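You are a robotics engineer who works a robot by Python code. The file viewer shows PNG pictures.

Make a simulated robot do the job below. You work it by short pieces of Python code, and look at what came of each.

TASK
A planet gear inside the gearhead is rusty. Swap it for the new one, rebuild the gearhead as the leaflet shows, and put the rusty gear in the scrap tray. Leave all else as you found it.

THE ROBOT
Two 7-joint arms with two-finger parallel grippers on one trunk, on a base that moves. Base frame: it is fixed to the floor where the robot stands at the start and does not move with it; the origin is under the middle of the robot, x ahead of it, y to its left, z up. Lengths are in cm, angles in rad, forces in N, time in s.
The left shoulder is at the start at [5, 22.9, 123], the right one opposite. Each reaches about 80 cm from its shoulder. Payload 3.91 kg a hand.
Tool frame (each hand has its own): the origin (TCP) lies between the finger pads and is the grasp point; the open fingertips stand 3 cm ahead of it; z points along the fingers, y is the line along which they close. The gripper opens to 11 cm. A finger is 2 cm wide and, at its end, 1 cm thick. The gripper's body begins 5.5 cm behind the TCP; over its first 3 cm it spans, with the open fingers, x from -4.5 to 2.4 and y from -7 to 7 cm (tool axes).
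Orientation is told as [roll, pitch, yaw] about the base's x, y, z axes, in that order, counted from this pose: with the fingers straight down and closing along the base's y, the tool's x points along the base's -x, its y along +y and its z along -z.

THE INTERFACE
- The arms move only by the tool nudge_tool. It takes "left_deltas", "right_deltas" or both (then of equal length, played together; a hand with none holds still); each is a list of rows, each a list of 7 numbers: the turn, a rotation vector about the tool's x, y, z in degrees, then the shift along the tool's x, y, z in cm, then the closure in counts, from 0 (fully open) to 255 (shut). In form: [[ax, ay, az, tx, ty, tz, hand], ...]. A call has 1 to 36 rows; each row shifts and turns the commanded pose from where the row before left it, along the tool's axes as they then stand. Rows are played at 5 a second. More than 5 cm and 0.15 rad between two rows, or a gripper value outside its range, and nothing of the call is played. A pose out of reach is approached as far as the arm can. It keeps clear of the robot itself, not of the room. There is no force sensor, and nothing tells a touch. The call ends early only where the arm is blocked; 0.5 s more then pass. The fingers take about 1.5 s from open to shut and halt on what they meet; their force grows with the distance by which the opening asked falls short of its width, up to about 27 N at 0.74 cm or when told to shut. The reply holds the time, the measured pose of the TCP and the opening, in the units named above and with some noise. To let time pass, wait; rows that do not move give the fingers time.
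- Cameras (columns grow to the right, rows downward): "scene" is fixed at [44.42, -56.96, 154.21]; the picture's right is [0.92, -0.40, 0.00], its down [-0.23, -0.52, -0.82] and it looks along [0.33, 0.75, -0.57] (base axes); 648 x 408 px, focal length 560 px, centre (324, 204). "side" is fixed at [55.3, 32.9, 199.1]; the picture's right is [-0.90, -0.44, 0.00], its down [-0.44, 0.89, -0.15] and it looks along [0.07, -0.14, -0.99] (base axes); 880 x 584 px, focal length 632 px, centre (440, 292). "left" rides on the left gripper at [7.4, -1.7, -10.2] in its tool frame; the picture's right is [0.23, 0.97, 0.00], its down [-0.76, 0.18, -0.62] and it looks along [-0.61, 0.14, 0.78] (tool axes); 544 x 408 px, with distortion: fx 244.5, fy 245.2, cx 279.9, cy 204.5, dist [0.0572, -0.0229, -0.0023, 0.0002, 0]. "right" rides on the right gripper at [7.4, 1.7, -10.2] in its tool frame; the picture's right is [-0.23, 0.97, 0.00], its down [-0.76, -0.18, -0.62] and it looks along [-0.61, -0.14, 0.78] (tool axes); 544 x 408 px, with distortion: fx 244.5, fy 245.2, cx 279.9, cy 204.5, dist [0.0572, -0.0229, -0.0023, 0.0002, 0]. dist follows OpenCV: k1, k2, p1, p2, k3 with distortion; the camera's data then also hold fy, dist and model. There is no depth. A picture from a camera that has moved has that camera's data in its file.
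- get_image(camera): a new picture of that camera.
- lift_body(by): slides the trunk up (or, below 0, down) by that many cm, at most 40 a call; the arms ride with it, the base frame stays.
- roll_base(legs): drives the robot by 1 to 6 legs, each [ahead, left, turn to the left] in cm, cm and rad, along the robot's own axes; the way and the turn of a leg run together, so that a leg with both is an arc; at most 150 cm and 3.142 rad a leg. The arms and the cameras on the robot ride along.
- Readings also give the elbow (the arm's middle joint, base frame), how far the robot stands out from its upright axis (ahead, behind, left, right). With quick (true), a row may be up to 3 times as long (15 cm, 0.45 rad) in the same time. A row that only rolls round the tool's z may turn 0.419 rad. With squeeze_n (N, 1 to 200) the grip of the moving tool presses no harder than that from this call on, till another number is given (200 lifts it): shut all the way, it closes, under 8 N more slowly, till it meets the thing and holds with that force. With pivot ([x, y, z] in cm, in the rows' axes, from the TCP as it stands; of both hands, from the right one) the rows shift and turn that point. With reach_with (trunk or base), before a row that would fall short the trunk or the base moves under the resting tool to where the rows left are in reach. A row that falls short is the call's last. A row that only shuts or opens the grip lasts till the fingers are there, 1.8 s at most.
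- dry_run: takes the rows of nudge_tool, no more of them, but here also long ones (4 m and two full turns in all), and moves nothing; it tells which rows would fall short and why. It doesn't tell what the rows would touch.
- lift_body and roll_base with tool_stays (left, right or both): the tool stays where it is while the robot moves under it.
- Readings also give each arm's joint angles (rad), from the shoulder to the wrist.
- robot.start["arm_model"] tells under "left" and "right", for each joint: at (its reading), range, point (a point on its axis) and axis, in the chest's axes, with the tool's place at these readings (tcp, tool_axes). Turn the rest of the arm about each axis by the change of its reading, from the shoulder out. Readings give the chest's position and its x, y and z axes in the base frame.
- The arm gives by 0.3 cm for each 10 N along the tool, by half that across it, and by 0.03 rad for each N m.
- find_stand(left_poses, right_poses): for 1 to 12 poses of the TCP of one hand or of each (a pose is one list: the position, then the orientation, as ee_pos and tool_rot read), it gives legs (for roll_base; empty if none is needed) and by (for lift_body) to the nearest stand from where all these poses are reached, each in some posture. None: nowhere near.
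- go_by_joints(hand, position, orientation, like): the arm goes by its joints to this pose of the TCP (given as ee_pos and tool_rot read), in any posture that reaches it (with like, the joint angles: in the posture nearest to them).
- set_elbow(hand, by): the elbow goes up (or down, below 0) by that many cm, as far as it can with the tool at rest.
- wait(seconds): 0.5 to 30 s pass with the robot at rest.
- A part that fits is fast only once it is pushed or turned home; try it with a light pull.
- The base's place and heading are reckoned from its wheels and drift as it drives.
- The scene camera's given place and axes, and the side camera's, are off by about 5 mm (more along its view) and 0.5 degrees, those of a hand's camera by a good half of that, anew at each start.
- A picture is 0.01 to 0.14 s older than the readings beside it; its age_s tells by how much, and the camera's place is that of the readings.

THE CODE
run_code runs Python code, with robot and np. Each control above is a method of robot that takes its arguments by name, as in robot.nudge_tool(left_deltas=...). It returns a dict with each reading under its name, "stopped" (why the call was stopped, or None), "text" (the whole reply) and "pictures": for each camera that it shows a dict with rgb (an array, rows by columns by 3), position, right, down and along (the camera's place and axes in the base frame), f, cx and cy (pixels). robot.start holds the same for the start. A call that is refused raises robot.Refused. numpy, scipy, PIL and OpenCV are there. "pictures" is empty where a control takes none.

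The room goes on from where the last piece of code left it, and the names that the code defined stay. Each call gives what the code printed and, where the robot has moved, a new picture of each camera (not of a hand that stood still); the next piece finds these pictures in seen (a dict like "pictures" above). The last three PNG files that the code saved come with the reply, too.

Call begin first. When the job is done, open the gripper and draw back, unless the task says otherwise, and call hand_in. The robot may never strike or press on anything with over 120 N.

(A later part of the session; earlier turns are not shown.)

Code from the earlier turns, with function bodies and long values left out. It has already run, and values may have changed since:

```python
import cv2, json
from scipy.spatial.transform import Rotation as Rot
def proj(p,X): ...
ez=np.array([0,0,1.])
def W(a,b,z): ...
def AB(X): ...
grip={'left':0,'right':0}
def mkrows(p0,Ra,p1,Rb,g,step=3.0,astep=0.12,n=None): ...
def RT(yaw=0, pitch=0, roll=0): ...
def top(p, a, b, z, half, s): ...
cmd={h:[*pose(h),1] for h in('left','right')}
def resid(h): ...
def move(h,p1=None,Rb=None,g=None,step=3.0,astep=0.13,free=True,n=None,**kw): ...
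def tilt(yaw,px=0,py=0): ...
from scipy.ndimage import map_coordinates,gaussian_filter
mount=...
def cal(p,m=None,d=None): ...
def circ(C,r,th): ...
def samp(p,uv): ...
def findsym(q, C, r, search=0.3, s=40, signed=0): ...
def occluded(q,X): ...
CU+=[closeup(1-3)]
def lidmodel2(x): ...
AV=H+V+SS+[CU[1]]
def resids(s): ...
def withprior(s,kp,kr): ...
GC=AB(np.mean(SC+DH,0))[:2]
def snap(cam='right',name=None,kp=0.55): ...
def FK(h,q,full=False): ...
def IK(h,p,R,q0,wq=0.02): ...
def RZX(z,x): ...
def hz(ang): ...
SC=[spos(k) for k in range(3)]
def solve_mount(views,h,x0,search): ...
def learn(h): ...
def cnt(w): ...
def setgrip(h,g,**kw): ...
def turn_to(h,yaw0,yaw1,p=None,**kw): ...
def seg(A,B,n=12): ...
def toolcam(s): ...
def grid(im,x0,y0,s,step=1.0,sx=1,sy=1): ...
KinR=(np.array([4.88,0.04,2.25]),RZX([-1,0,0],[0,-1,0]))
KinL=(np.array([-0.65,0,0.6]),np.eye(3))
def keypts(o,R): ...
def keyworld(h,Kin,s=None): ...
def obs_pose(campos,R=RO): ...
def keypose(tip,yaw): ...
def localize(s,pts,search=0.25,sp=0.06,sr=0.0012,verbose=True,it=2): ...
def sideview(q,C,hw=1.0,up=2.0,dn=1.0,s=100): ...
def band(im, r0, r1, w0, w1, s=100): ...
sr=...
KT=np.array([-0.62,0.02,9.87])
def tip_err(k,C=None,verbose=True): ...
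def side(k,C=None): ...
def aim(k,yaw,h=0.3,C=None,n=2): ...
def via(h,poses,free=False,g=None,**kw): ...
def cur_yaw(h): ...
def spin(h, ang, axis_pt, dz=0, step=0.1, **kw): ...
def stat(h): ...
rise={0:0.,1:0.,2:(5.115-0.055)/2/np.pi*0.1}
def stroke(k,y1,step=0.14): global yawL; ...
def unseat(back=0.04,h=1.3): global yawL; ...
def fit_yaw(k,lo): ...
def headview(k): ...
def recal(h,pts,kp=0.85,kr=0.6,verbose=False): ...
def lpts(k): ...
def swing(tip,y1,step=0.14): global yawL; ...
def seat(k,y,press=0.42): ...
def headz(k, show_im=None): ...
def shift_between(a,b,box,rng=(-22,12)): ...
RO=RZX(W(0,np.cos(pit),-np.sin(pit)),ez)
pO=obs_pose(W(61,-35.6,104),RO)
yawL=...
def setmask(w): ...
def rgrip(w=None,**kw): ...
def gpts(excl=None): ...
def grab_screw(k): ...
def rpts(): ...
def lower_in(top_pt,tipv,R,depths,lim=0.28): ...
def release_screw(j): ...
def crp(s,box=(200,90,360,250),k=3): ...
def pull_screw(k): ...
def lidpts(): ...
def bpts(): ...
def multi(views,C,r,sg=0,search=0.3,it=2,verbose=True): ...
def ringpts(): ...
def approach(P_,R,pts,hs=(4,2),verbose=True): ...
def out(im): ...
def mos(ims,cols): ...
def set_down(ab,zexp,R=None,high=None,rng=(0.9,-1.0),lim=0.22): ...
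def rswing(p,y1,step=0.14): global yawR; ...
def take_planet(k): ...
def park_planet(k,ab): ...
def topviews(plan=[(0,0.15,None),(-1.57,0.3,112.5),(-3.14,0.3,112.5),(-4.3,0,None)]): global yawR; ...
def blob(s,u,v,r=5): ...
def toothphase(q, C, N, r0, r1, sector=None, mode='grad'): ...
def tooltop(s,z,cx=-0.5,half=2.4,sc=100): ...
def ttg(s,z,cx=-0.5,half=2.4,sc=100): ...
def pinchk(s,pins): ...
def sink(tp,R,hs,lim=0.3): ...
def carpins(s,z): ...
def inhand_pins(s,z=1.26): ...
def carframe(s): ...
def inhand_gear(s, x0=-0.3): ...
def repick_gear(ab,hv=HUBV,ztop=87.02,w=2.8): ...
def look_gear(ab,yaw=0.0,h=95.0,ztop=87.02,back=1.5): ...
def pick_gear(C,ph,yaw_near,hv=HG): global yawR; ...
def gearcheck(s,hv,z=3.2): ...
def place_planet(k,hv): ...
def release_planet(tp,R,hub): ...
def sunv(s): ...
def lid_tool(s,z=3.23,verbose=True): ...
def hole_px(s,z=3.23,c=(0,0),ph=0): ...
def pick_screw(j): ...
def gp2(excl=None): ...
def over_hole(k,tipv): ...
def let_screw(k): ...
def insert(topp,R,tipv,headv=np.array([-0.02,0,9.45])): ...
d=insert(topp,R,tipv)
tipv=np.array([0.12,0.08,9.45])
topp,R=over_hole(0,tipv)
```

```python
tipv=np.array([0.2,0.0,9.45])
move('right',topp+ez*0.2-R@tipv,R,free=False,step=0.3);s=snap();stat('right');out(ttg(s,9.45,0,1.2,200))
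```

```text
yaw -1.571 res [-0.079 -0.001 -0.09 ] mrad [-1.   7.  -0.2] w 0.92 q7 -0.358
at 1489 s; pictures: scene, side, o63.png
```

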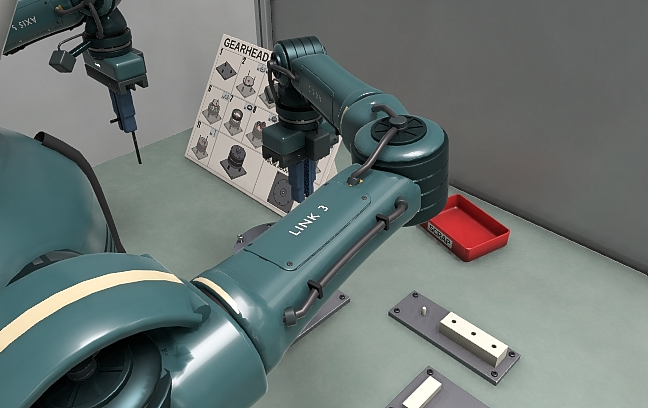

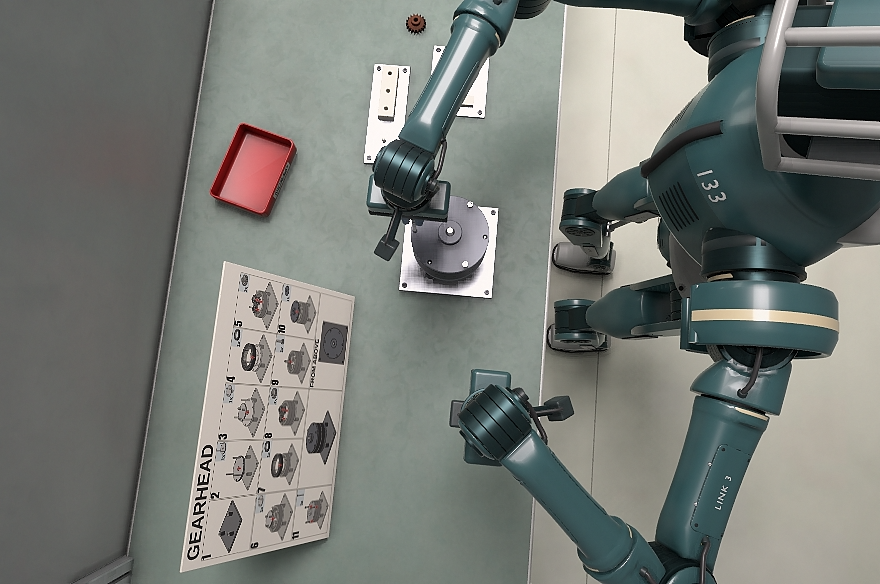

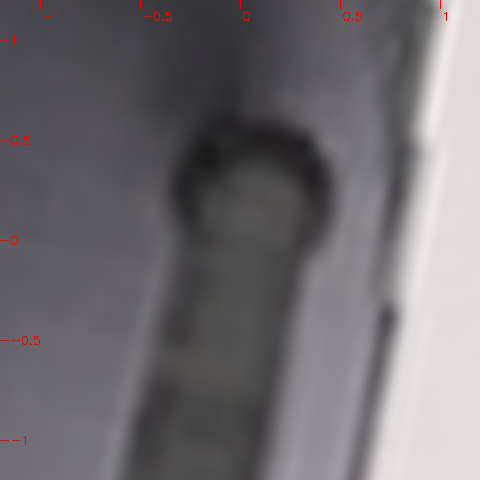

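```python
tipv=np.array([0.18,0.02,9.45])
d=insert(topp,R,tipv,np.array([-0.02,-0.02,9.45]))
if d>6.0:
    s=let_screw(0);rgrip(9)
    U=[]
    for yaw,py in[(-1.57,0.1),(-3.14,0.1),(0,0.1)]:
        R_=tilt(yaw,0,py)
        if yaw==0: rswing(W(*GC,105.5),0)
        move('right',W(*GC,105),R_,astep=0.14,free=False);s=snap(kp=0.8);localize(s,gp2(),verbose=True);U.append(s);yawR=yaw
    move('right',W(*GC,107),RT(yawR),free=False)
    for k in range(3): multi(U,SC[k]+ez*0.48,0.47,sg=0)
    mos([top(cal(u),*AB(SC[k])[:2],98.1,0.9,150) for k in range(3) for u in U],3)
```

```text
stop 6.4 [np.float64(-0.01), np.float64(-0.15), np.float64(0.06), np.float64(-0.05), np.float64(0.02), np.float64(-0.03), np.float64(-0.03), np.float64(-0.04), np.float64(-0.01), np.float64(0.03), np.float64(0.01), np.float64(-0.08), np.float64(-0.06), np.float64(0.01), np.float64(-0.01), np.float64(-0.07), np.float64(0.08)] [ 70.34  -14.081 100.104]
loc [-0.046 -0.056 -0.002] [-0.111  0.037 -0.44 ] [0.2 0.1 0.3 0.4 0.1]
loc [0.003 0.034 0.003] [ 0.177  0.219 -0.207] [0.3 0.5 0.4 0.6 0.5]
loc [ 0.046 -0.051 -0.017] [ 0.088 -0.379 -0.681] [0.4 0.1 0.9 0.6 0.4]
[ 70.308 -13.993  98.116] [0.03 0.03]
[61.465 -9.101 98.113] [0.01 0.   0.01]
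[ 61.663 -19.261  98.122] [0.01 0.01]
at 1514 s; pictures: scene, right, side, o64.png, o65.png
```

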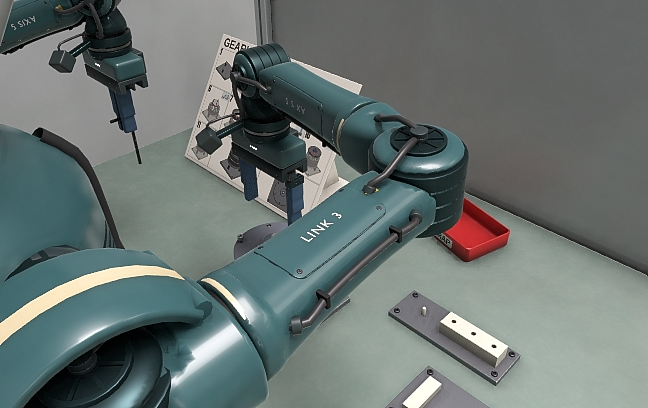

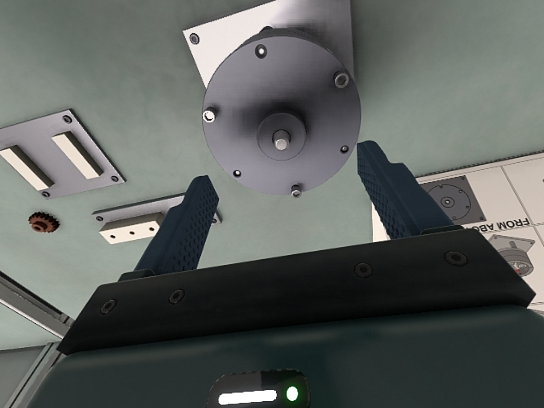

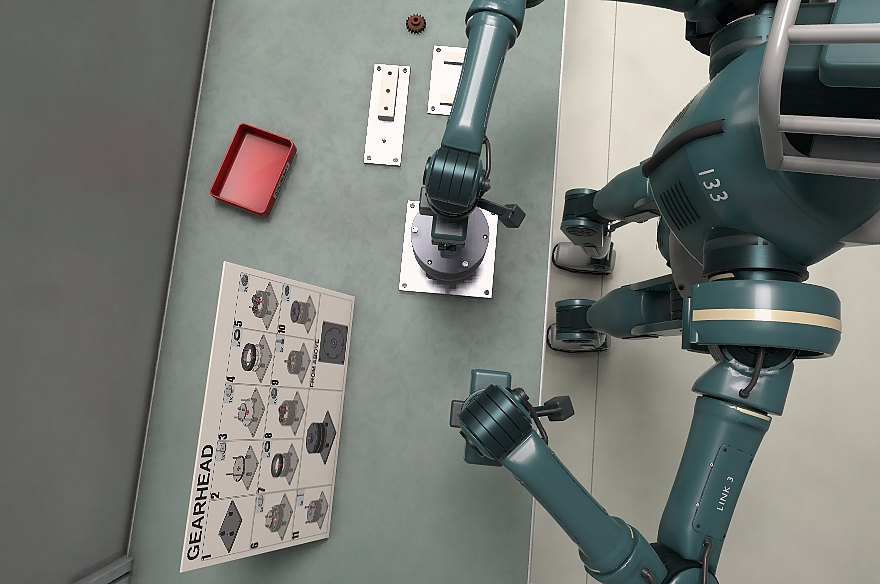

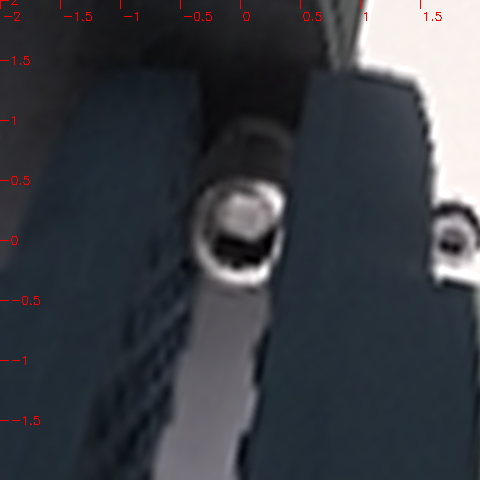

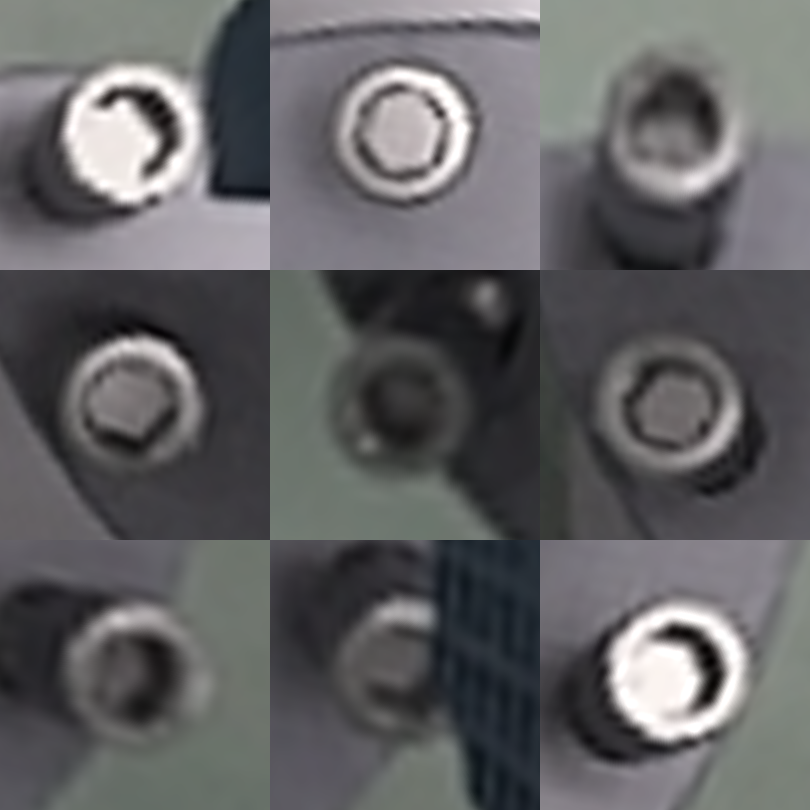

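```python
def isimg(x): return isinstance(x,dict) and 'rgb' in x
L=[]
for n,v in list(globals().items()):
    if isimg(v): L.append(n)
    elif isinstance(v,(list,tuple)) and len(v) and all(isimg(x) for x in v): L.append(f'{n}[{len(v)}]')
print(L)
print(AB(KT),KinL if 'KinL' in globals() else None,KinR,RO,AB(pO))
HV={}
def closeview(k,yaw,py=0.35,dist=15.0):
    global yawR
    R=tilt(yaw,0,py);cam=SC[k]+ez*(rise[k]+dist);tp=cam-R@mount['right'][0]
    print(AB(tp))
    move('right',tp,R,astep=0.14,free=False);yawR=yaw;s=snap(kp=0.8);localize(s,gp2(),verbose=True);return s
HV[2]=closeview(2,0.0,dist=16.5);HV[1]=closeview(1,0.0,dist=16.5);HV[0]=closeview(0,0.0,dist=16.5)
move('right',W(*GC,107),RT(0),free=False)
mos([top(cal(HV[k]),*AB(SC[k])[:2],98.1,0.7,250) for k in range(3)],3)
```

```text
['S', 'T', 'shots[580]', 'k0', 'x', 'c[6]', 'l1', 'l2', 'l3', 'l4', 'G[5]', 's', 's0', 'V[3]', 'H[15]', 'q', 'SS[2]', 'CU[2]', 'good[30]', 'views[13]', 'AV[33]', 'LV_[12]', 'sr', 's1', 's2', 's3', 'sl', 'sa', 'sb', 'ss[3]', 'qt', 'r0', 'r1', 'r2', 'lid_in_hand', 'lid_set', 'U1[6]', 'sun_in_hand', 'sun_before', 'sun_set', 'U2[4]', 'car_before', 'car_held', 'sd', 'sc', 'Ux[3]', 'resync_log[8]', 'car_set', 'car_above', 'U3[4]', 'N1[3]', 'new_held', 'sA', 'U4[4]', 'car_held2', 'U5[5]', 'U[3]', 'lid_in2']
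[-0.57   0.246  9.87 ] (array([-0.65,  0.  ,  0.6 ]), array([[1., 0., 0.],
       [0., 1., 0.],
       [0., 0., 1.]])) (array([4.88, 0.04, 2.25]), array([[ 0.,  0., -1.],
       [-1.,  0.,  0.],
       [ 0.,  1.,  0.]])) [[-0.026  0.931 -0.365]
 [ 0.065  0.366  0.928]
 [ 0.998 -0.    -0.07 ]] [ 59.326 -25.861  95.55 ]
[ 65.392 -20.939 102.262]
loc [ 0.002 -0.032 -0.05 ] [-0.424 -0.151 -0.869] [0.2 1.  0.6 1.  0.3]
[ 65.205 -10.808 102.262]
loc [-0.083  0.007 -0.006] [-0.067  0.267  0.531] [1.2 0.6 0.7 0.2]
[ 74.072 -15.711 102.262]
loc [-0.053  0.047  0.038] [ 0.251  0.396 -0.01 ] [0.3 1.  0.4]
at 1519 s; pictures: scene, side, o66.png
```

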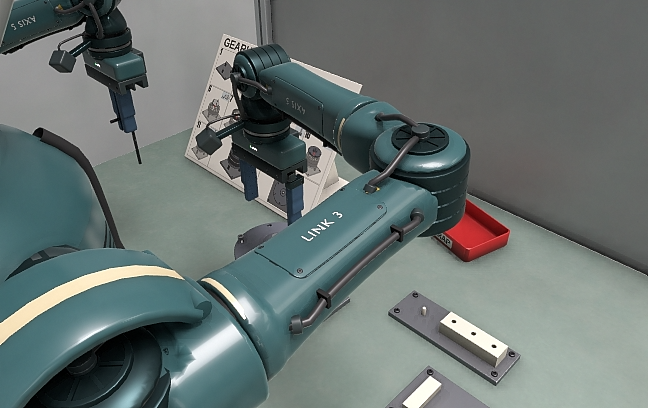

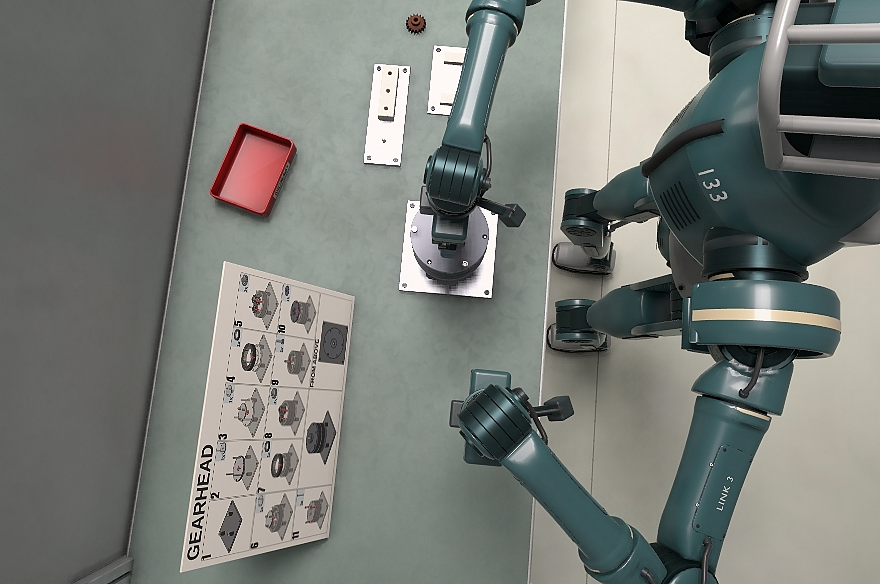

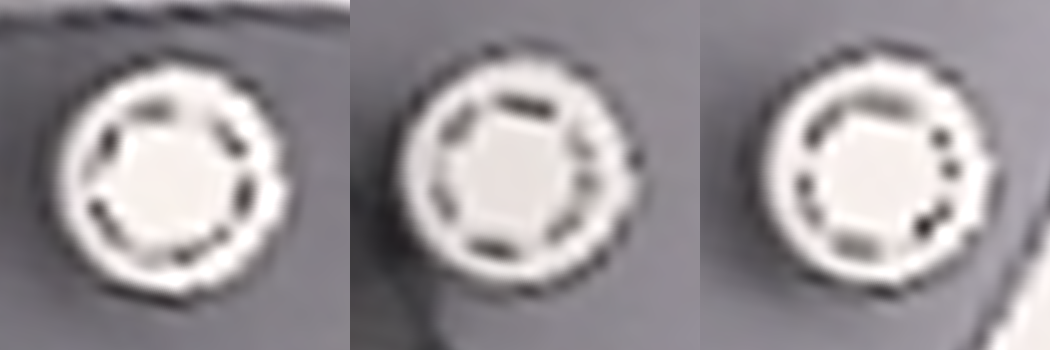

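```python
def hexph(s,C):
    q=cal(s);f=findsym(q,C,0.47,0.15)
    if f is None: return None
    C=f[0];v=q['position']-C;ang=np.degrees(np.arccos(v[2]/np.linalg.norm(v)))
    th=np.linspace(0,2*np.pi,360,endpoint=False);rs=np.linspace(0.15,0.38,12)
    I=np.array([np.log(samp(q,proj(q,circ(C,r,th))).mean(1)+15) for r in rs]);w=np.clip(np.median(I[-1])-I,0,None)
    z=(I[(rs>0.2)&(rs<0.3)].mean(0)*np.exp(6j*th)).mean()
    return round(ang),round(np.linalg.norm(v),1),round(np.degrees(np.angle(z))/6,1),round(abs(z),3)
for k in range(3):
    print(k,[hexph(s,SC[k]+ez*0.48) for s in U+list(HV.values())])
for k in range(3):
    r=[hexph(s,SC[k]) for s in CU+AV if s['cam']=='right'];print('old',k,[x for x in r if x and x[0]<20 and x[1]<21])
```

```text
0 [None, (6, np.float64(17.9), np.float64(-22.6), np.float64(0.004)), (35, np.float64(21.9), np.float64(-27.2), np.float64(0.001)), None, None, (0, np.float64(16.6), np.float64(-22.0), np.float64(0.01))]
1 [(15, np.float64(18.6), np.float64(29.1), np.float64(0.002)), (33, np.float64(21.4), np.float64(-24.5), np.float64(0.001)), (16, np.float64(18.6), np.float64(14.9), np.float64(0.002)), (32, np.float64(19.3), np.float64(-15.4), np.float64(0.003)), (1, np.float64(16.4), np.float64(18.2), np.float64(0.009)), None]
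2 [(35, np.float64(21.9), np.float64(-22.2), np.float64(0.001)), None, (24, np.float64(19.5), np.float64(24.2), np.float64(0.002)), (1, np.float64(16.4), np.float64(17.7), np.float64(0.011)), (32, np.float64(19.3), np.float64(-5.9), np.float64(0.002)), None]
old 0 [(1, np.float64(7.8), np.float64(25.9), np.float64(0.01)), (5, np.float64(20.4), np.float64(2.9), np.float64(0.008)), (8, np.float64(17.9), np.float64(9.3), np.float64(0.006)), (9, np.float64(19.2), np.float64(11.7), np.float64(0.004)), (18, np.float64(18.6), np.float64(23.1), np.float64(0.003))]
old 1 [(9, np.float64(17.9), np.float64(3.9), np.float64(0.003)), (13, np.float64(20.3), np.float64(6.1), np.float64(0.003)), (18, np.float64(18.6), np.float64(-16.1), np.float64(0.001)), (10, np.float64(20.8), np.float64(8.0), np.float64(0.005))]
code16:26: RuntimeWarning: invalid value encountered in cast
  u=np.round(uv).astype(int);ok=(u[:,0]>2)&(u[:,0]<541)&(u[:,1]>2)&(u[:,1]<405)
old 2 [(1, np.float64(7.8), np.float64(5.9), np.float64(0.011)), (18, np.float64(18.5), np.float64(19.9), np.float64(0.002)), (17, np.float64(18.5), np.float64(8.7), np.float64(0.001)), (1, np.float64(7.8), np.float64(5.9), np.float64(0.011))]
at 1519 s; pictures: none, as the robot has not moved
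```

```python
print({k:(v if k not in('rgb',) else None) for k,v in sr.items() if k in('cp','tp','w','width','mask_w')},list(sr.keys()))
out(sr['rgb'])
phase={0:np.radians(38),1:np.radians(17),2:np.radians(17)}
rswing(W(62,-32,107),-np.pi/2);rgrip(9)
p1=pO-RO[:,2]*6+ez*9
rows=mkrows(*cmd['right'][:2],p1,RO,grip['right'],3.0,0.13,None);print(robot.dry_run(right_deltas=[[float(x) for x in r] for r in rows])['text'])
```

```text
{'tp': array([64.065, -2.259, 94.258]), 'w': 11.0, 'cp': array([64.086, -2.215, 94.277])} ['position', 'right', 'down', 'along', 'f', 'cx', 'cy', 'fy', 'dist', 'model', 'age_s', 'rgb', 'cam', 'mp', 'mR', 'tp', 'tR', 'w', 'cp', 'cR', 'id']
every row is in reach
at 1522 s; pictures: scene, right, side, o67.png
```

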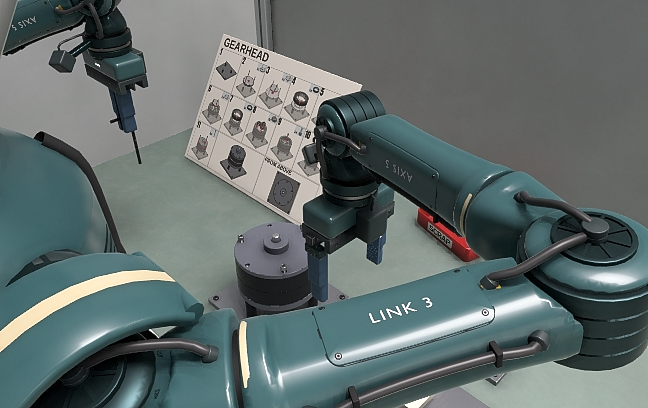

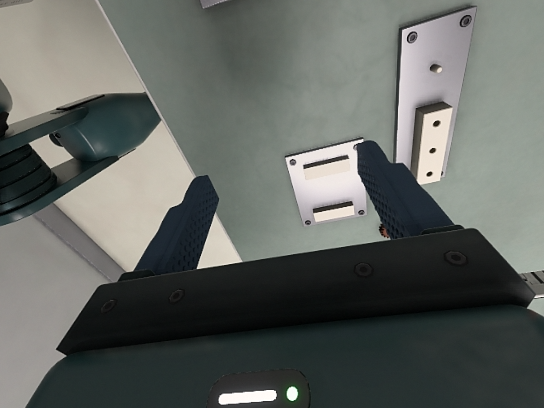

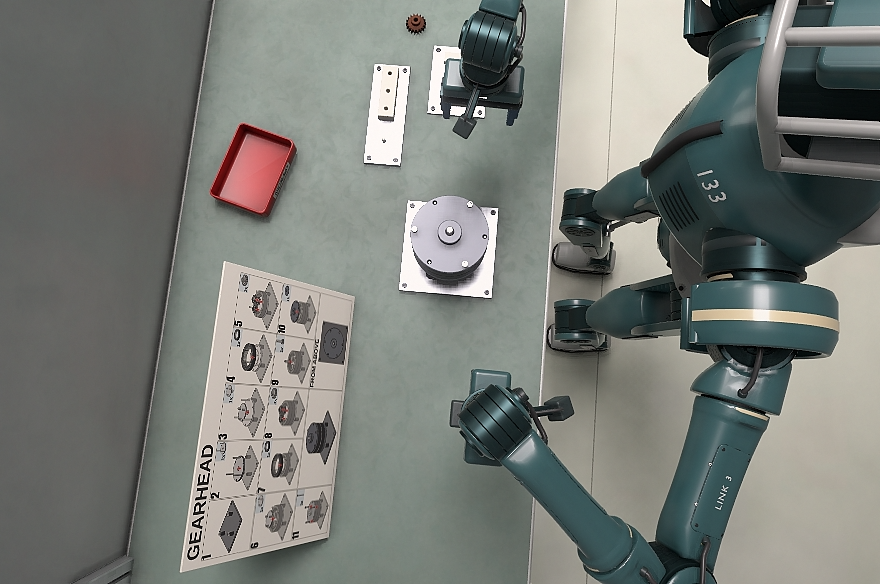

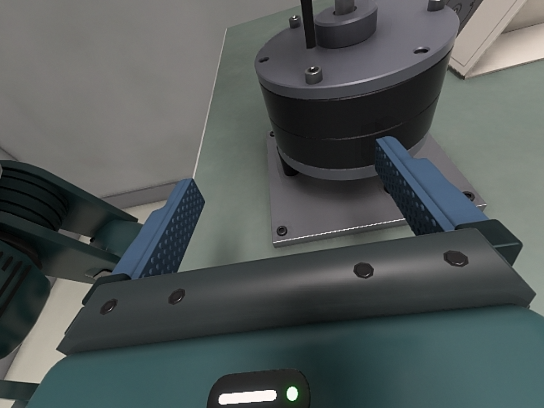

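```python
print(AB(sr['cp']),np.round(sr['cR'],3))
setgrip('right',0);setmask(11)
move('right',p1,RO,free=False);move('right',pO-RO[:,2]*4,RO,free=False,step=1.5);move('right',pO,RO,free=False,step=1);stat('right')
mos([headview(k) for k in range(3)],3)
```

```text
[ 58.821 -25.534  94.277] [[-0.076  0.931 -0.358]
 [ 0.194  0.366  0.91 ]
 [ 0.978 -0.    -0.208]]
yaw -1.571 res [-0.091  0.029 -0.07 ] mrad [-3.9  4.1 -3.3] w 10.98 q7 -1.901
at 1528 s; pictures: scene, right, side, o68.png
```

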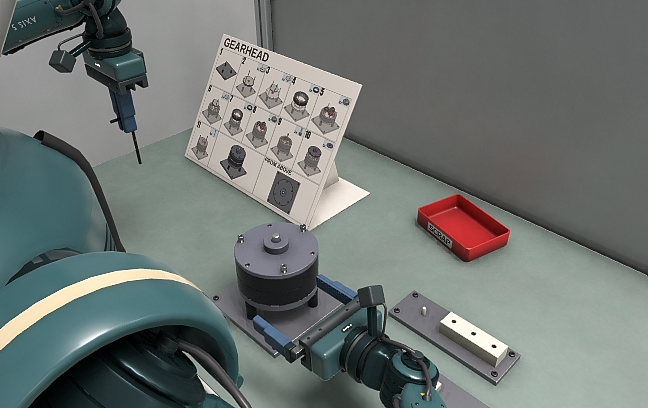

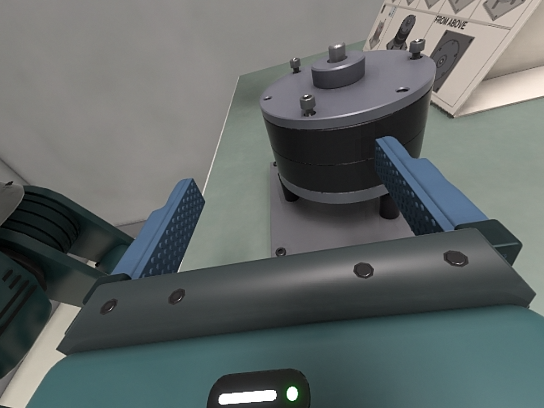

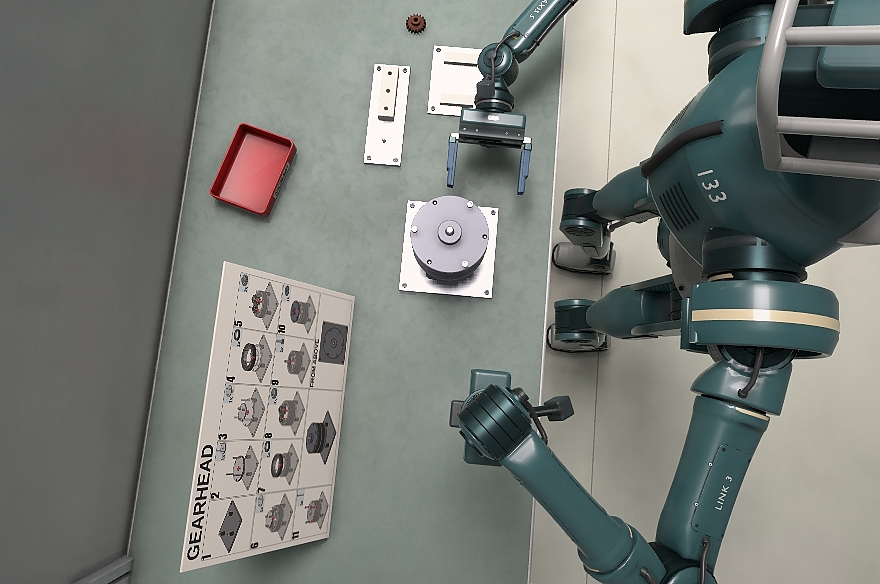

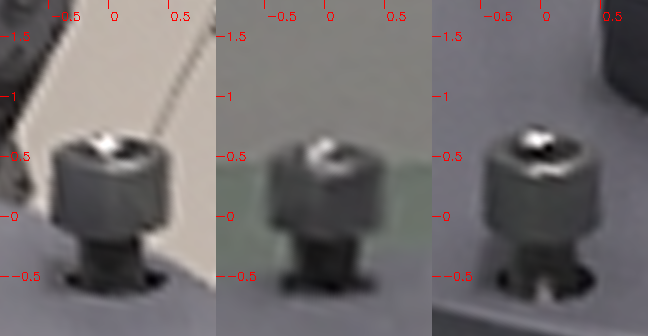

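```python
def fit_hi(k,hi=4.5): return hi-(hi-phase[k])%(np.pi/3)
k=2;y=fit_hi(k);print(y)
swing(W(60,0,104),2.2);swing(SC[k]+ez*4.5,y)
C=SC[k]+ez*rise[k];swing(C+ez*1.4,y)
for h in(0.9,0.35,0.3):
    p,R,sl=recal('left',lpts(k),kp=0.8,verbose=True);print(AB(p+R@KT-C));move('left',*keypose(C+ez*h,y),free=False)
stat('left');sl=snap('left')
mos([cv2.resize(headview(k),(320,480)),ttg(sl,9.87,-0.62,1.2,200)],2)
```

```text
4.485496177625427
loc [-0.004  0.103  0.025] [ 0.58   0.148 -0.29 ] [0.1 0.4 0.1]
[0.019 0.123 1.518]
loc [-0.004  0.053  0.041] [ 0.42   0.08  -0.326] [0.3 1.2 0.1]
[0.003 0.072 0.912]
loc [ 0.018 -0.025  0.077] [ 0.127 -0.235 -0.498] [0.2 1.2 0.1]
[ 0.072 -0.034  0.334]
yaw -1.798 res [ 0.027 -0.024 -0.14 ] mrad [ 3.7 -1.9  2.7] w 0.43 q7 2.794
at 1538 s; pictures: scene, left, side, o69.png
```

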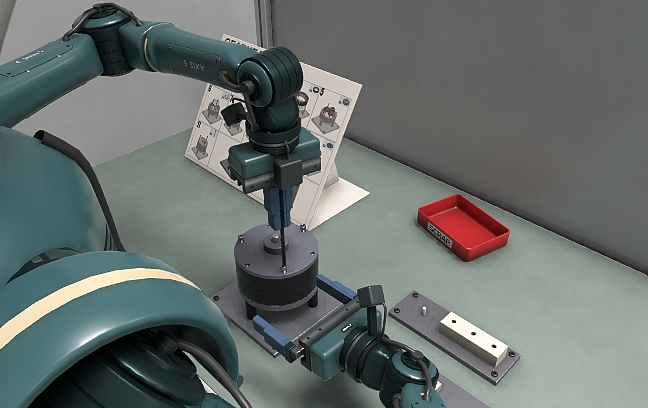

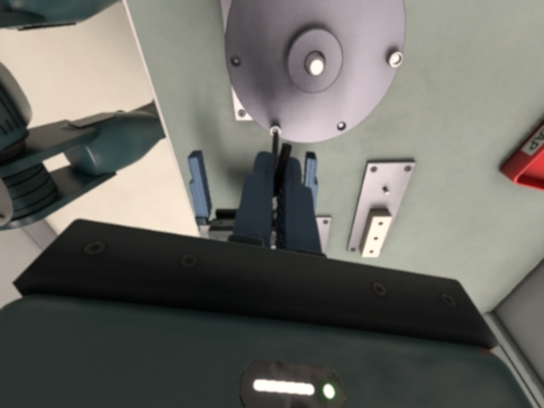

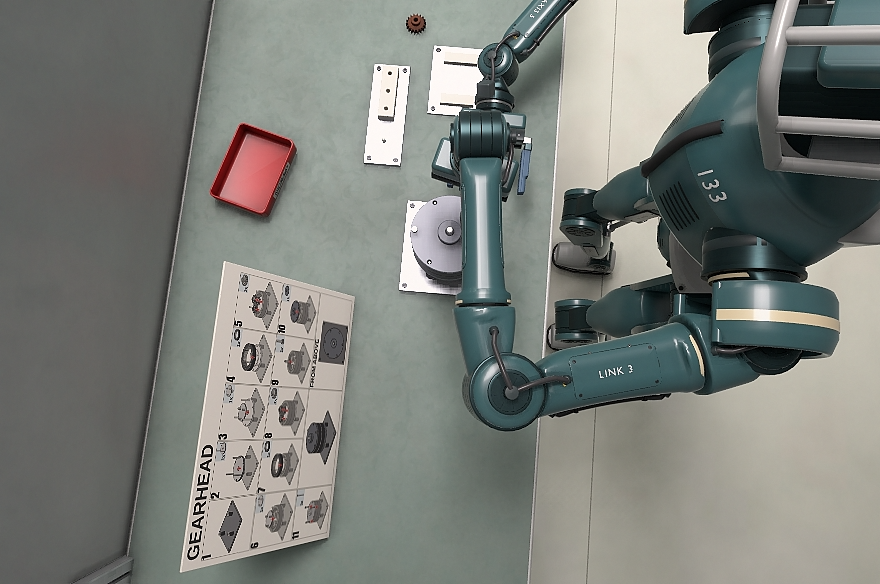

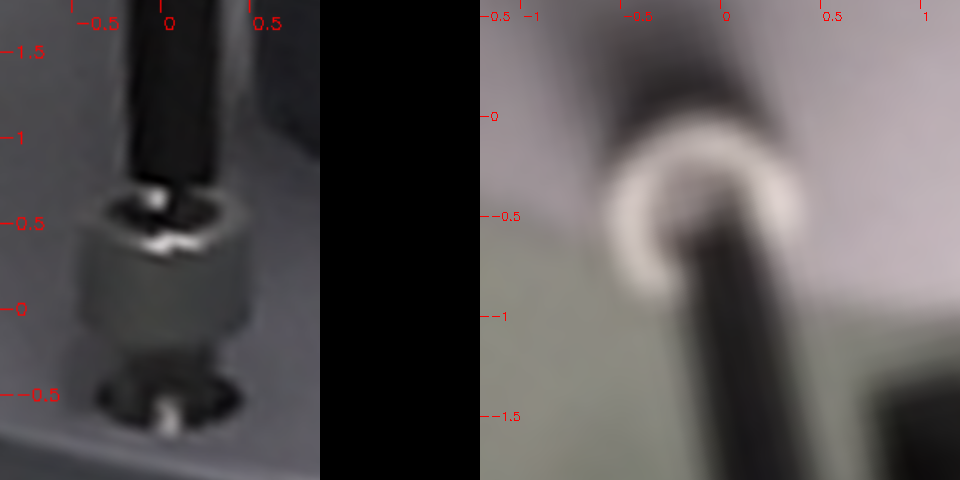

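```python
def cw(k,end=None,press=0.42,pics=None):
    y=fit_hi(k);d0=seat(k,y,press)
    if pics is not None: pics.append(headview(k))
    end=y-0.04-np.pi/3*int((y+0.80)/(np.pi/3)+1e-3) if end is None else end
    stroke(k,end);e,_=tip_err(k,SC[k]+ez*rise[k],False);print('  end',round(y,2),round(end,2),'rise',round(rise[k],3),'tip',AB(e))
    if pics is not None: pics.append(headview(k))
    unseat(-0.04)
    if pics is not None: pics.append(headview(k))
    return d0,e
P=[];cw(2,pics=P);mos(P,3)
```

```text
seat: aim [0.01 0.04 1.44] [-0.02  0.01  0.9 ] [-0.02  0.01  0.36] in [ 0.109 -0.091 -0.108]
yaw -0.790 res [-0.092 -0.173  0.354] mrad [ 7.7 -7.8 -1.5] w 0.43 q7 -2.454
  end 4.49 -0.79 rise 0.396 tip [ 0.054  0.091 -0.131]
at 1550 s; pictures: scene, left, side, o70.png
```

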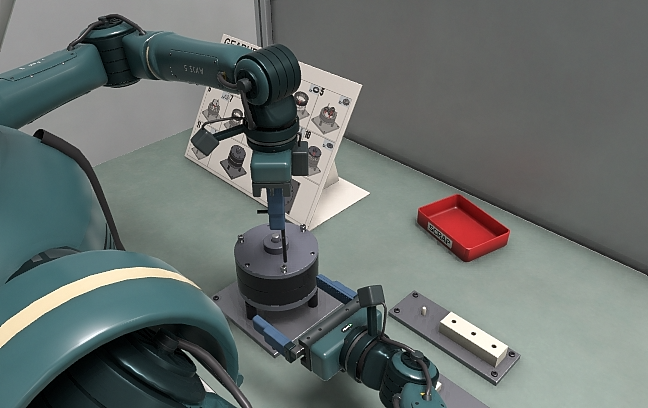

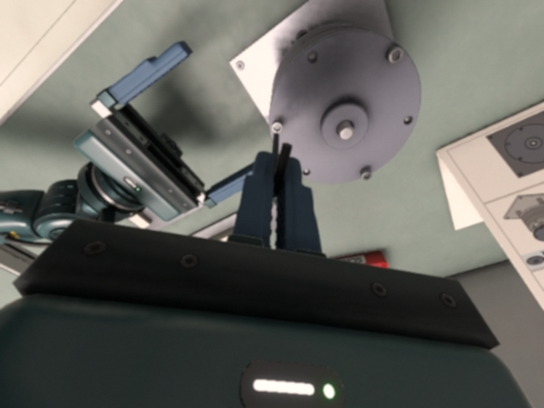

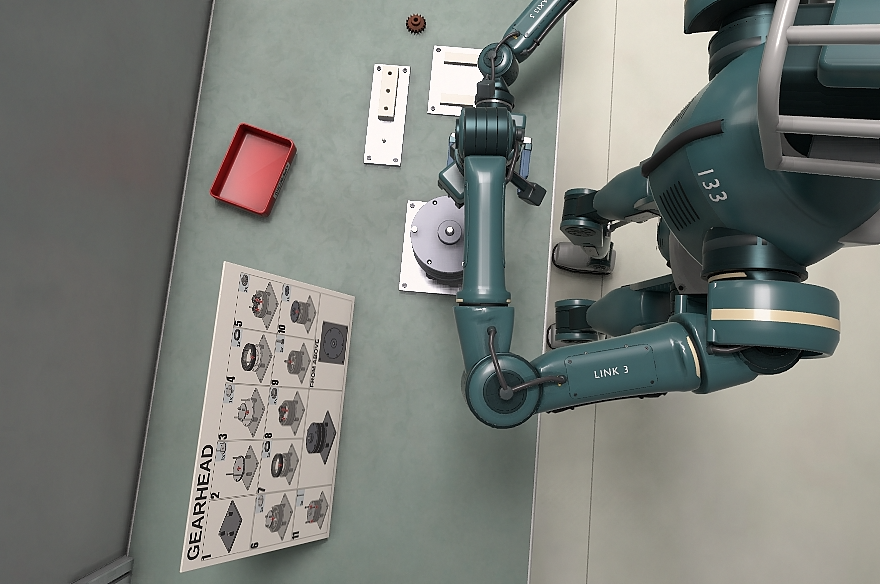

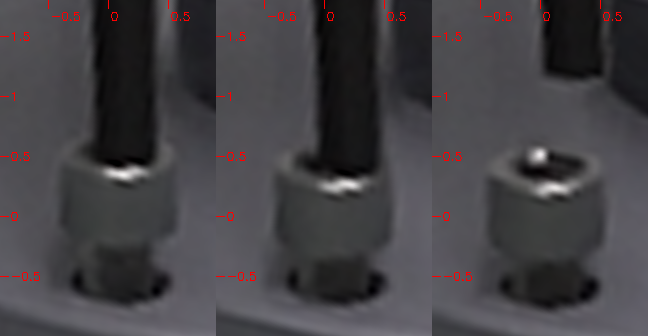

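```python
Q=[P[-1]]
for i in range(3):
    P=[];cw(2,pics=P);Q+=P[1:]
mos(Q,7)
```

```text
seat: aim [-0.09 -0.1   1.34] [ 0.01 -0.01  0.87] [0.05 0.   0.34] in [ 0.101 -0.063 -0.078]
yaw -0.790 res [-0.159 -0.179  0.348] mrad [ 5.7  1.4 -0.5] w 0.43 q7 -2.459
  end 4.49 -0.79 rise 0.312 tip [-0.026  0.042 -0.149]
 seat: aim [-0.02 -0.03  1.34] [ 0.02 -0.03  0.86] [ 0.04 -0.04  0.3 ] in [ 0.019 -0.028 -0.1  ]
yaw -0.790 res [-0.098  0.002  0.492] mrad [-2.9 -4.2 -1.5] w 0.43 q7 -2.461
  end 4.49 -0.79 rise 0.228 tip [ 0.009  0.096 -0.103]
 seat: aim [-0.11 -0.02  1.38] [-0.01 -0.07  0.85] [0.12 0.04 0.38] [-0.08  0.03  0.2 ] [0.02 0.02 0.26] in [ 0.073  0.005 -0.15 ]
yaw -0.790 res [-0.023 -0.189  0.376] mrad [ 6.4 -3.6  2.5] w 0.43 q7 -2.456
  end 4.49 -0.79 rise 0.144 tip [-0.002  0.093 -0.124]
at 1612 s; pictures: scene, side, o71.png
```

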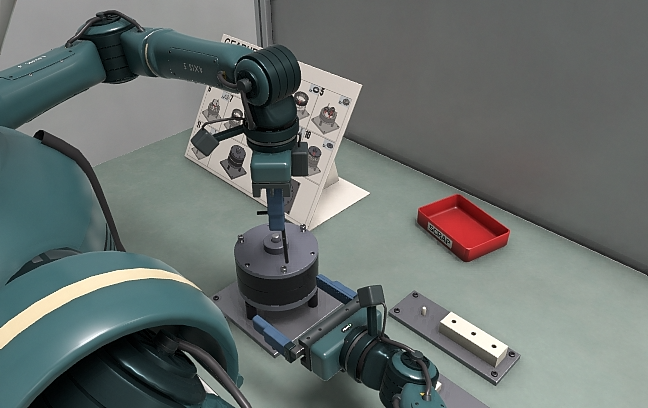

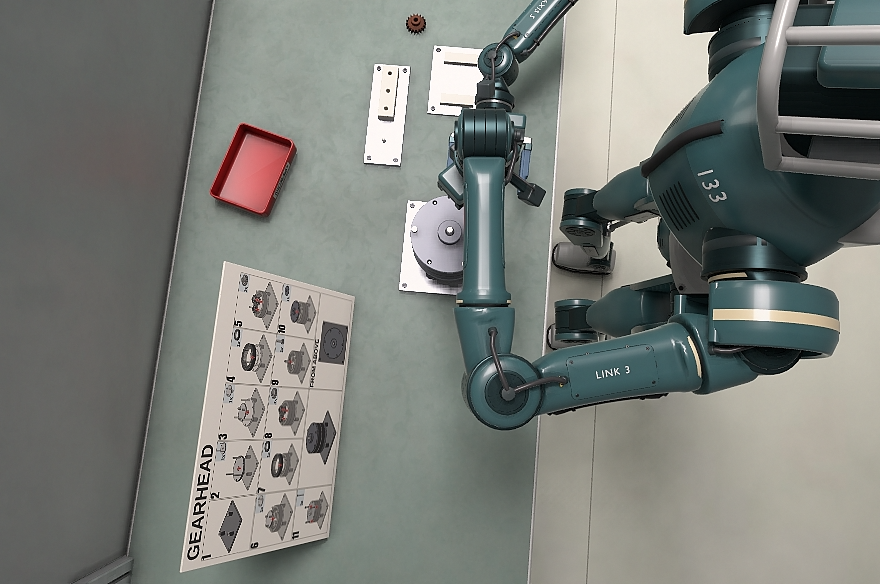

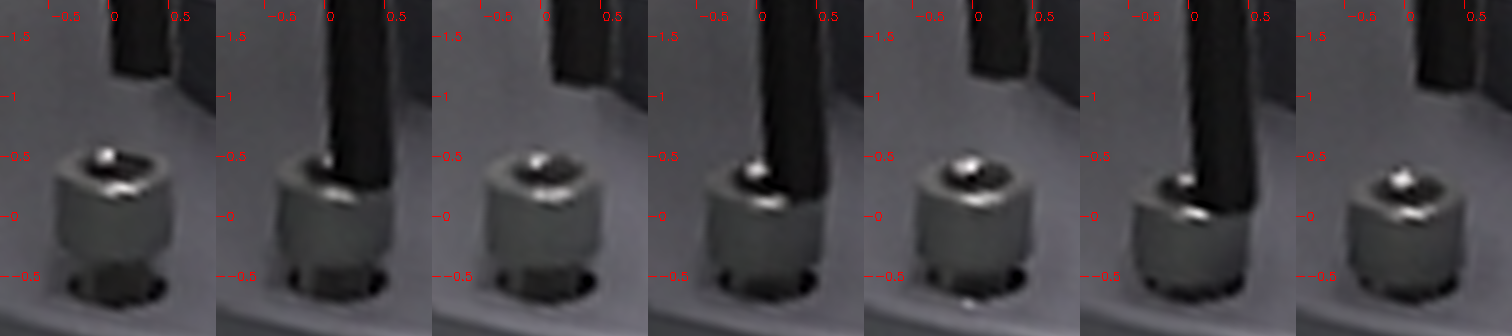

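```python
k=2;C=SC[k]+ez*rise[k];obs=[];ims=[]
for y in(-0.75,0.3,1.35,2.4,3.45,4.49):
    swing(C+ez*1.0,y);p,R,sl=recal('left',lpts(k),kp=0.0,kr=0.0);sr=snap('right');obs.append((y,p,R,sl,sr,cmd['left'][0].copy(),cmd['left'][1].copy()))
    print(y,'vis tip',AB(p+R@KT-C),'reading tip',AB(sl['mp']+sl['mR']@KT-C),'tilt',AB(R[:,2]),'cmd tilt',AB(cmd['left'][1][:,2]))
    im,u=sideview(cal(sr),SC[k],0.9,2.6,1.0,120);ims.append(grid(im,-0.9,2.6,120,0.5,1,-1))
mos(ims,6);mos([ttg(o[3],9.87,-0.62,1.0,120) for o in obs],6)
```

```text
-0.75 vis tip [-0.088 -0.012  1.117] reading tip [-0.062 -0.157  1.094] tilt [-0.005 -0.    -1.   ] cmd tilt [-0.  0. -1.]
0.3 vis tip [-0.15  -0.023  1.06 ] reading tip [-0.079 -0.146  1.002] tilt [-0.007  0.003 -1.   ] cmd tilt [-0.  0. -1.]
1.35 vis tip [-0.078 -0.004  1.057] reading tip [0.007 0.03  1.168] tilt [-0.002  0.004 -1.   ] cmd tilt [-0.  0. -1.]
2.4 vis tip [-0.077  0.015  1.107] reading tip [-0.122 -0.034  1.068] tilt [-0.002  0.003 -1.   ] cmd tilt [-0.  0. -1.]
3.45 vis tip [-0.082 -0.09   1.045] reading tip [-0.062 -0.14   1.028] tilt [-0.003 -0.002 -1.   ] cmd tilt [-0.  0. -1.]
4.49 vis tip [-0.095 -0.042  1.136] reading tip [-0.022 -0.173  1.165] tilt [-0.004  0.002 -1.   ] cmd tilt [-0.  0. -1.]
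at 1622 s; pictures: scene, left, side, o72.png, o73.png
```

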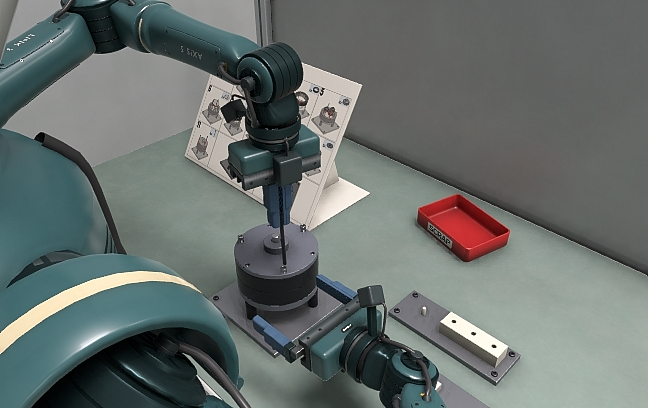

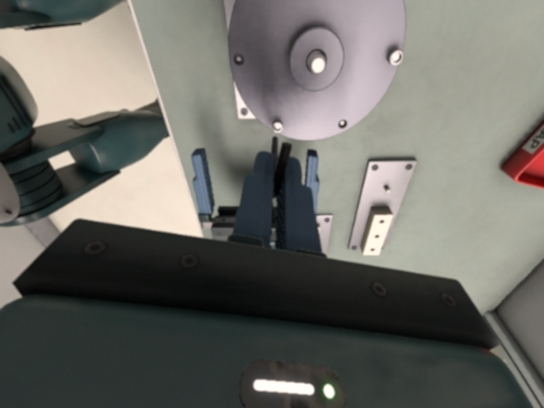

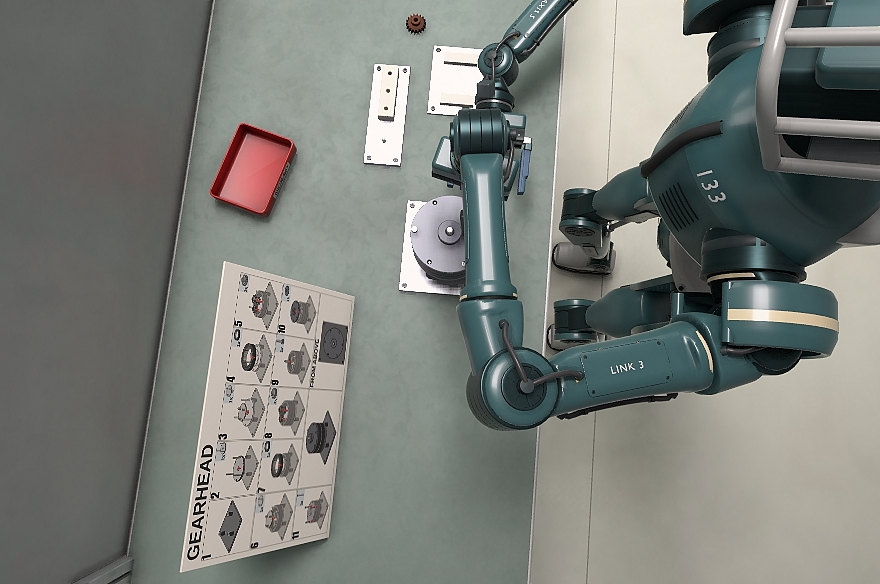

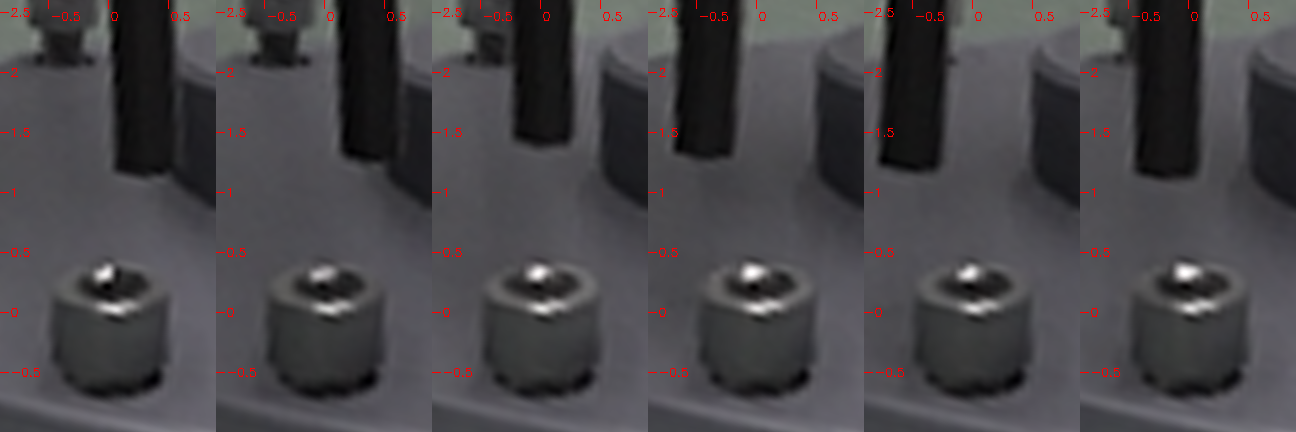

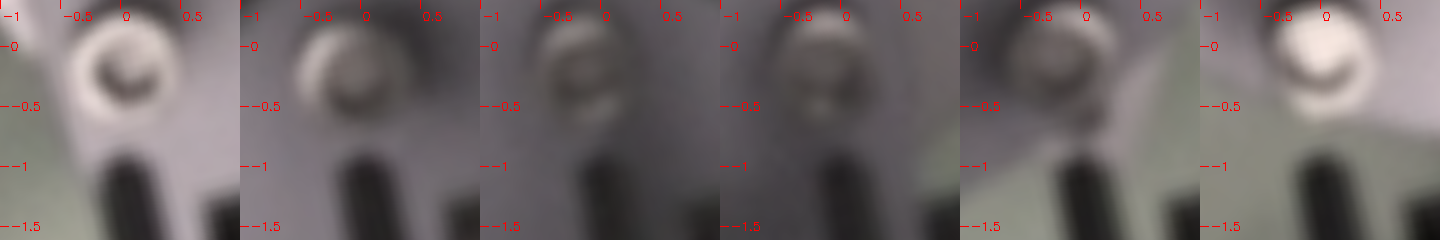

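```python
def key_lat(sr,C,zs,hw=1.3):
    q=cal(sr);out_=[]
    for z in zs:
        im,u=sideview(q,C+ez*z,hw,0.12,0.12,100);g=im.astype(float).mean(2).mean(0);g=gaussian_filter(g,1.5)
        best=np.convolve(g,np.ones(40)/40,'same');best[:25]=999;best[-25:]=999;i=best.argmin();lo=best[i]
        def edge(sg):
            j=i
            seg=g[max(0,i+sg*45-4):i+sg*45+4] if 0<i+sg*45<len(g)-4 else g[[0 if sg<0 else -1]];th=(lo+seg.mean())/2
            while 0<j<len(g)-1 and g[j]<th: j+=sg
            return j-sg*(g[j]-th)/(g[j]-g[j-sg]+1e-9)
        a,b=edge(-1),edge(1);out_.append(((a+b)/2/100-hw,(b-a)/100))
    return np.array(out_),u
zs=np.array([1.6,2.0,2.6,3.2,3.8,4.3])
A=[];B=[]
for (y,p,R,sl,sr,cp,cR) in obs:
    l,u=key_lat(sr,SC[2],zs);print(y,np.round(l[:,0],2),np.round(l[:,1],2))
    for z,(x,w) in zip(zs,l):
        if not 0.4<w<0.62: continue
        tz=(p[2]-(SC[2][2]+z));d=tz-9.87
        A.append([u@R[:,0],u@R[:,1],d*(u@R[:,0]),d*(u@R[:,1]),1]);B.append(x-u@(p+R[:,2]*tz-SC[2]))
sol,*_=np.linalg.lstsq(np.array(A),np.array(B),rcond=None);print(np.round(sol,3),np.std(np.array(A)@sol-B))
mos([crp(obs[1][4],200,0,400,150,4) if False else cv2.resize(obs[i][4]['rgb'][0:140,240:380],(560,560),interpolation=cv2.INTER_CUBIC) for i in(1,4)],2)
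```

```text
-0.75 [0.29 0.3  0.28 0.25 0.23 0.21] [0.48 0.51 0.51 0.53 0.53 0.53]
0.3 [0.35 0.38 0.35 0.33 0.3  0.28] [0.44 0.51 0.5  0.51 0.51 0.51]
1.35 [0.02 0.02 0.02 0.03 0.02 0.02] [0.5  0.49 0.52 0.51 0.51 0.51]
2.4 [-0.43 -0.41 -0.39 -0.36 -0.33 -0.3 ] [0.51 0.52 0.55 0.51 0.51 0.51]
3.45 [-0.5  -0.48 -0.45 -0.43 -0.39 -0.37] [0.53 0.53 0.52 0.53 0.53 0.53]
4.49 [-0.17 -0.17 -0.16 -0.16 -0.14 -0.14] [0.54 0.55 0.55 0.54 0.54 0.54]
[-1.133  0.016 -0.048  0.003  0.029] 0.01942920531646418
at 1622 s; pictures: o74.png
```

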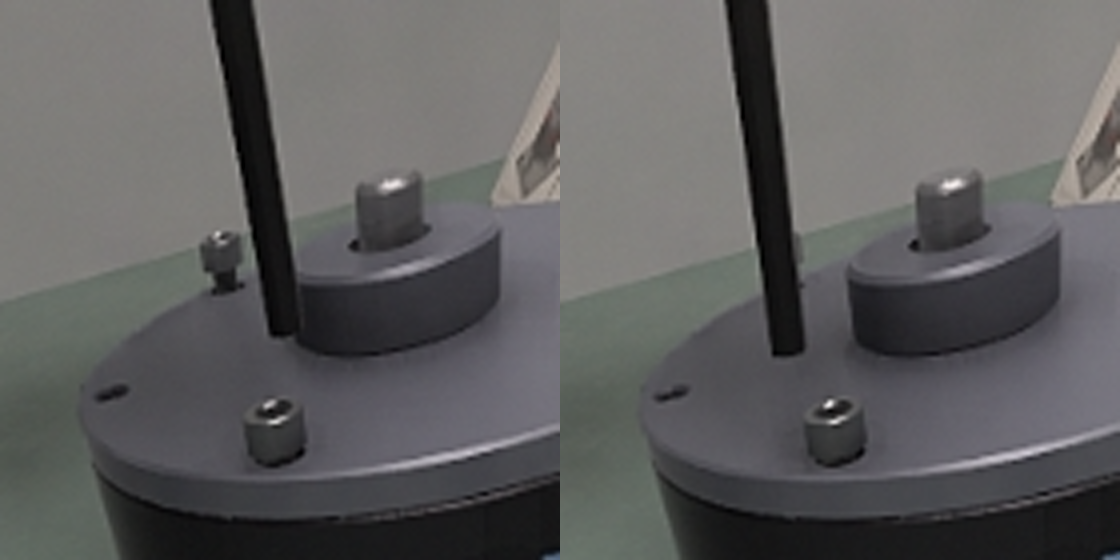

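```python
KT=np.array([-1.128,0.018,9.79]);KTH=[-0.048]
def keypose(tip,yaw):
    R=RT(yaw)@Rot.from_euler('y',-KTH[0]).as_matrix();return tip-R@KT,R
def key_edge(sl):
    # end of the dark key in the left picture, on the plane z=9.87 of the tool
    q=toolcam(sl);xs=np.arange(-1.9,0.0,0.01);prof=0
    for dy in(-0.06,0,0.06):
        P_=np.c_[xs,0.02+dy+(xs-KT[0])*-0.2,np.full_like(xs,9.87)];prof=prof+samp(q,proj(q,P_)).mean(1)/3
    prof=gaussian_filter(prof,3);g=np.gradient(prof);i=np.argmax(g*(np.abs(xs-KT[0]-0.25)<0.45));return round(xs[i],2),round(g[i],2)
print([key_edge(o[3]) for o in obs])
k=2;C=SC[k]+ez*rise[k]
move('left',*keypose(C+ez*1.4,yawL),free=False,n=2)
y=fit_hi(k);d0=seat(k,y,press=0.2);P=[headview(k)];stat('left')
for i in range(3):
    stroke(k,yawL-0.35);e,_=tip_err(k,SC[k]+ez*rise[k],True);P.append(headview(k))
mos(P,4)
```

```text
[(np.float64(-0.96), np.float64(0.24)), (np.float64(-0.96), np.float64(0.17)), (np.float64(-0.95), np.float64(0.11)), (np.float64(-0.95), np.float64(0.09)), (np.float64(-0.97), np.float64(0.19)), (np.float64(-0.96), np.float64(0.21))]
 seat: aim [-0.01  0.01  1.51] [0.   0.01 0.9 ] [-0.05 -0.03  0.36] [-0.06 -0.    0.27] [0.02 0.07 0.38] in [-0.004 -0.009 -0.054]
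yaw -1.798 res [0.105 0.002 0.173] mrad [-2.7  1.6  2.7] w 0.43 q7 2.787
yaw -2.148 res [ 0.148 -0.112  0.029] mrad [ 3.1 -0.8 -0.3] w 0.43 q7 2.436
tip by left cam [ 0.018 -0.019 -0.137]
yaw -2.498 res [ 0.064 -0.091  0.194] mrad [-0.4  2.2 -2.3] w 0.43 q7 2.089
tip by left cam [-0.035 -0.002 -0.072]
yaw -2.848 res [ 0.03  -0.027  0.11 ] mrad [-1.9 -0.6  1.6] w 0.43 q7 1.749
tip by left cam [-0.033 -0.012 -0.051]
at 1630 s; pictures: scene, left, side, o75.png
```

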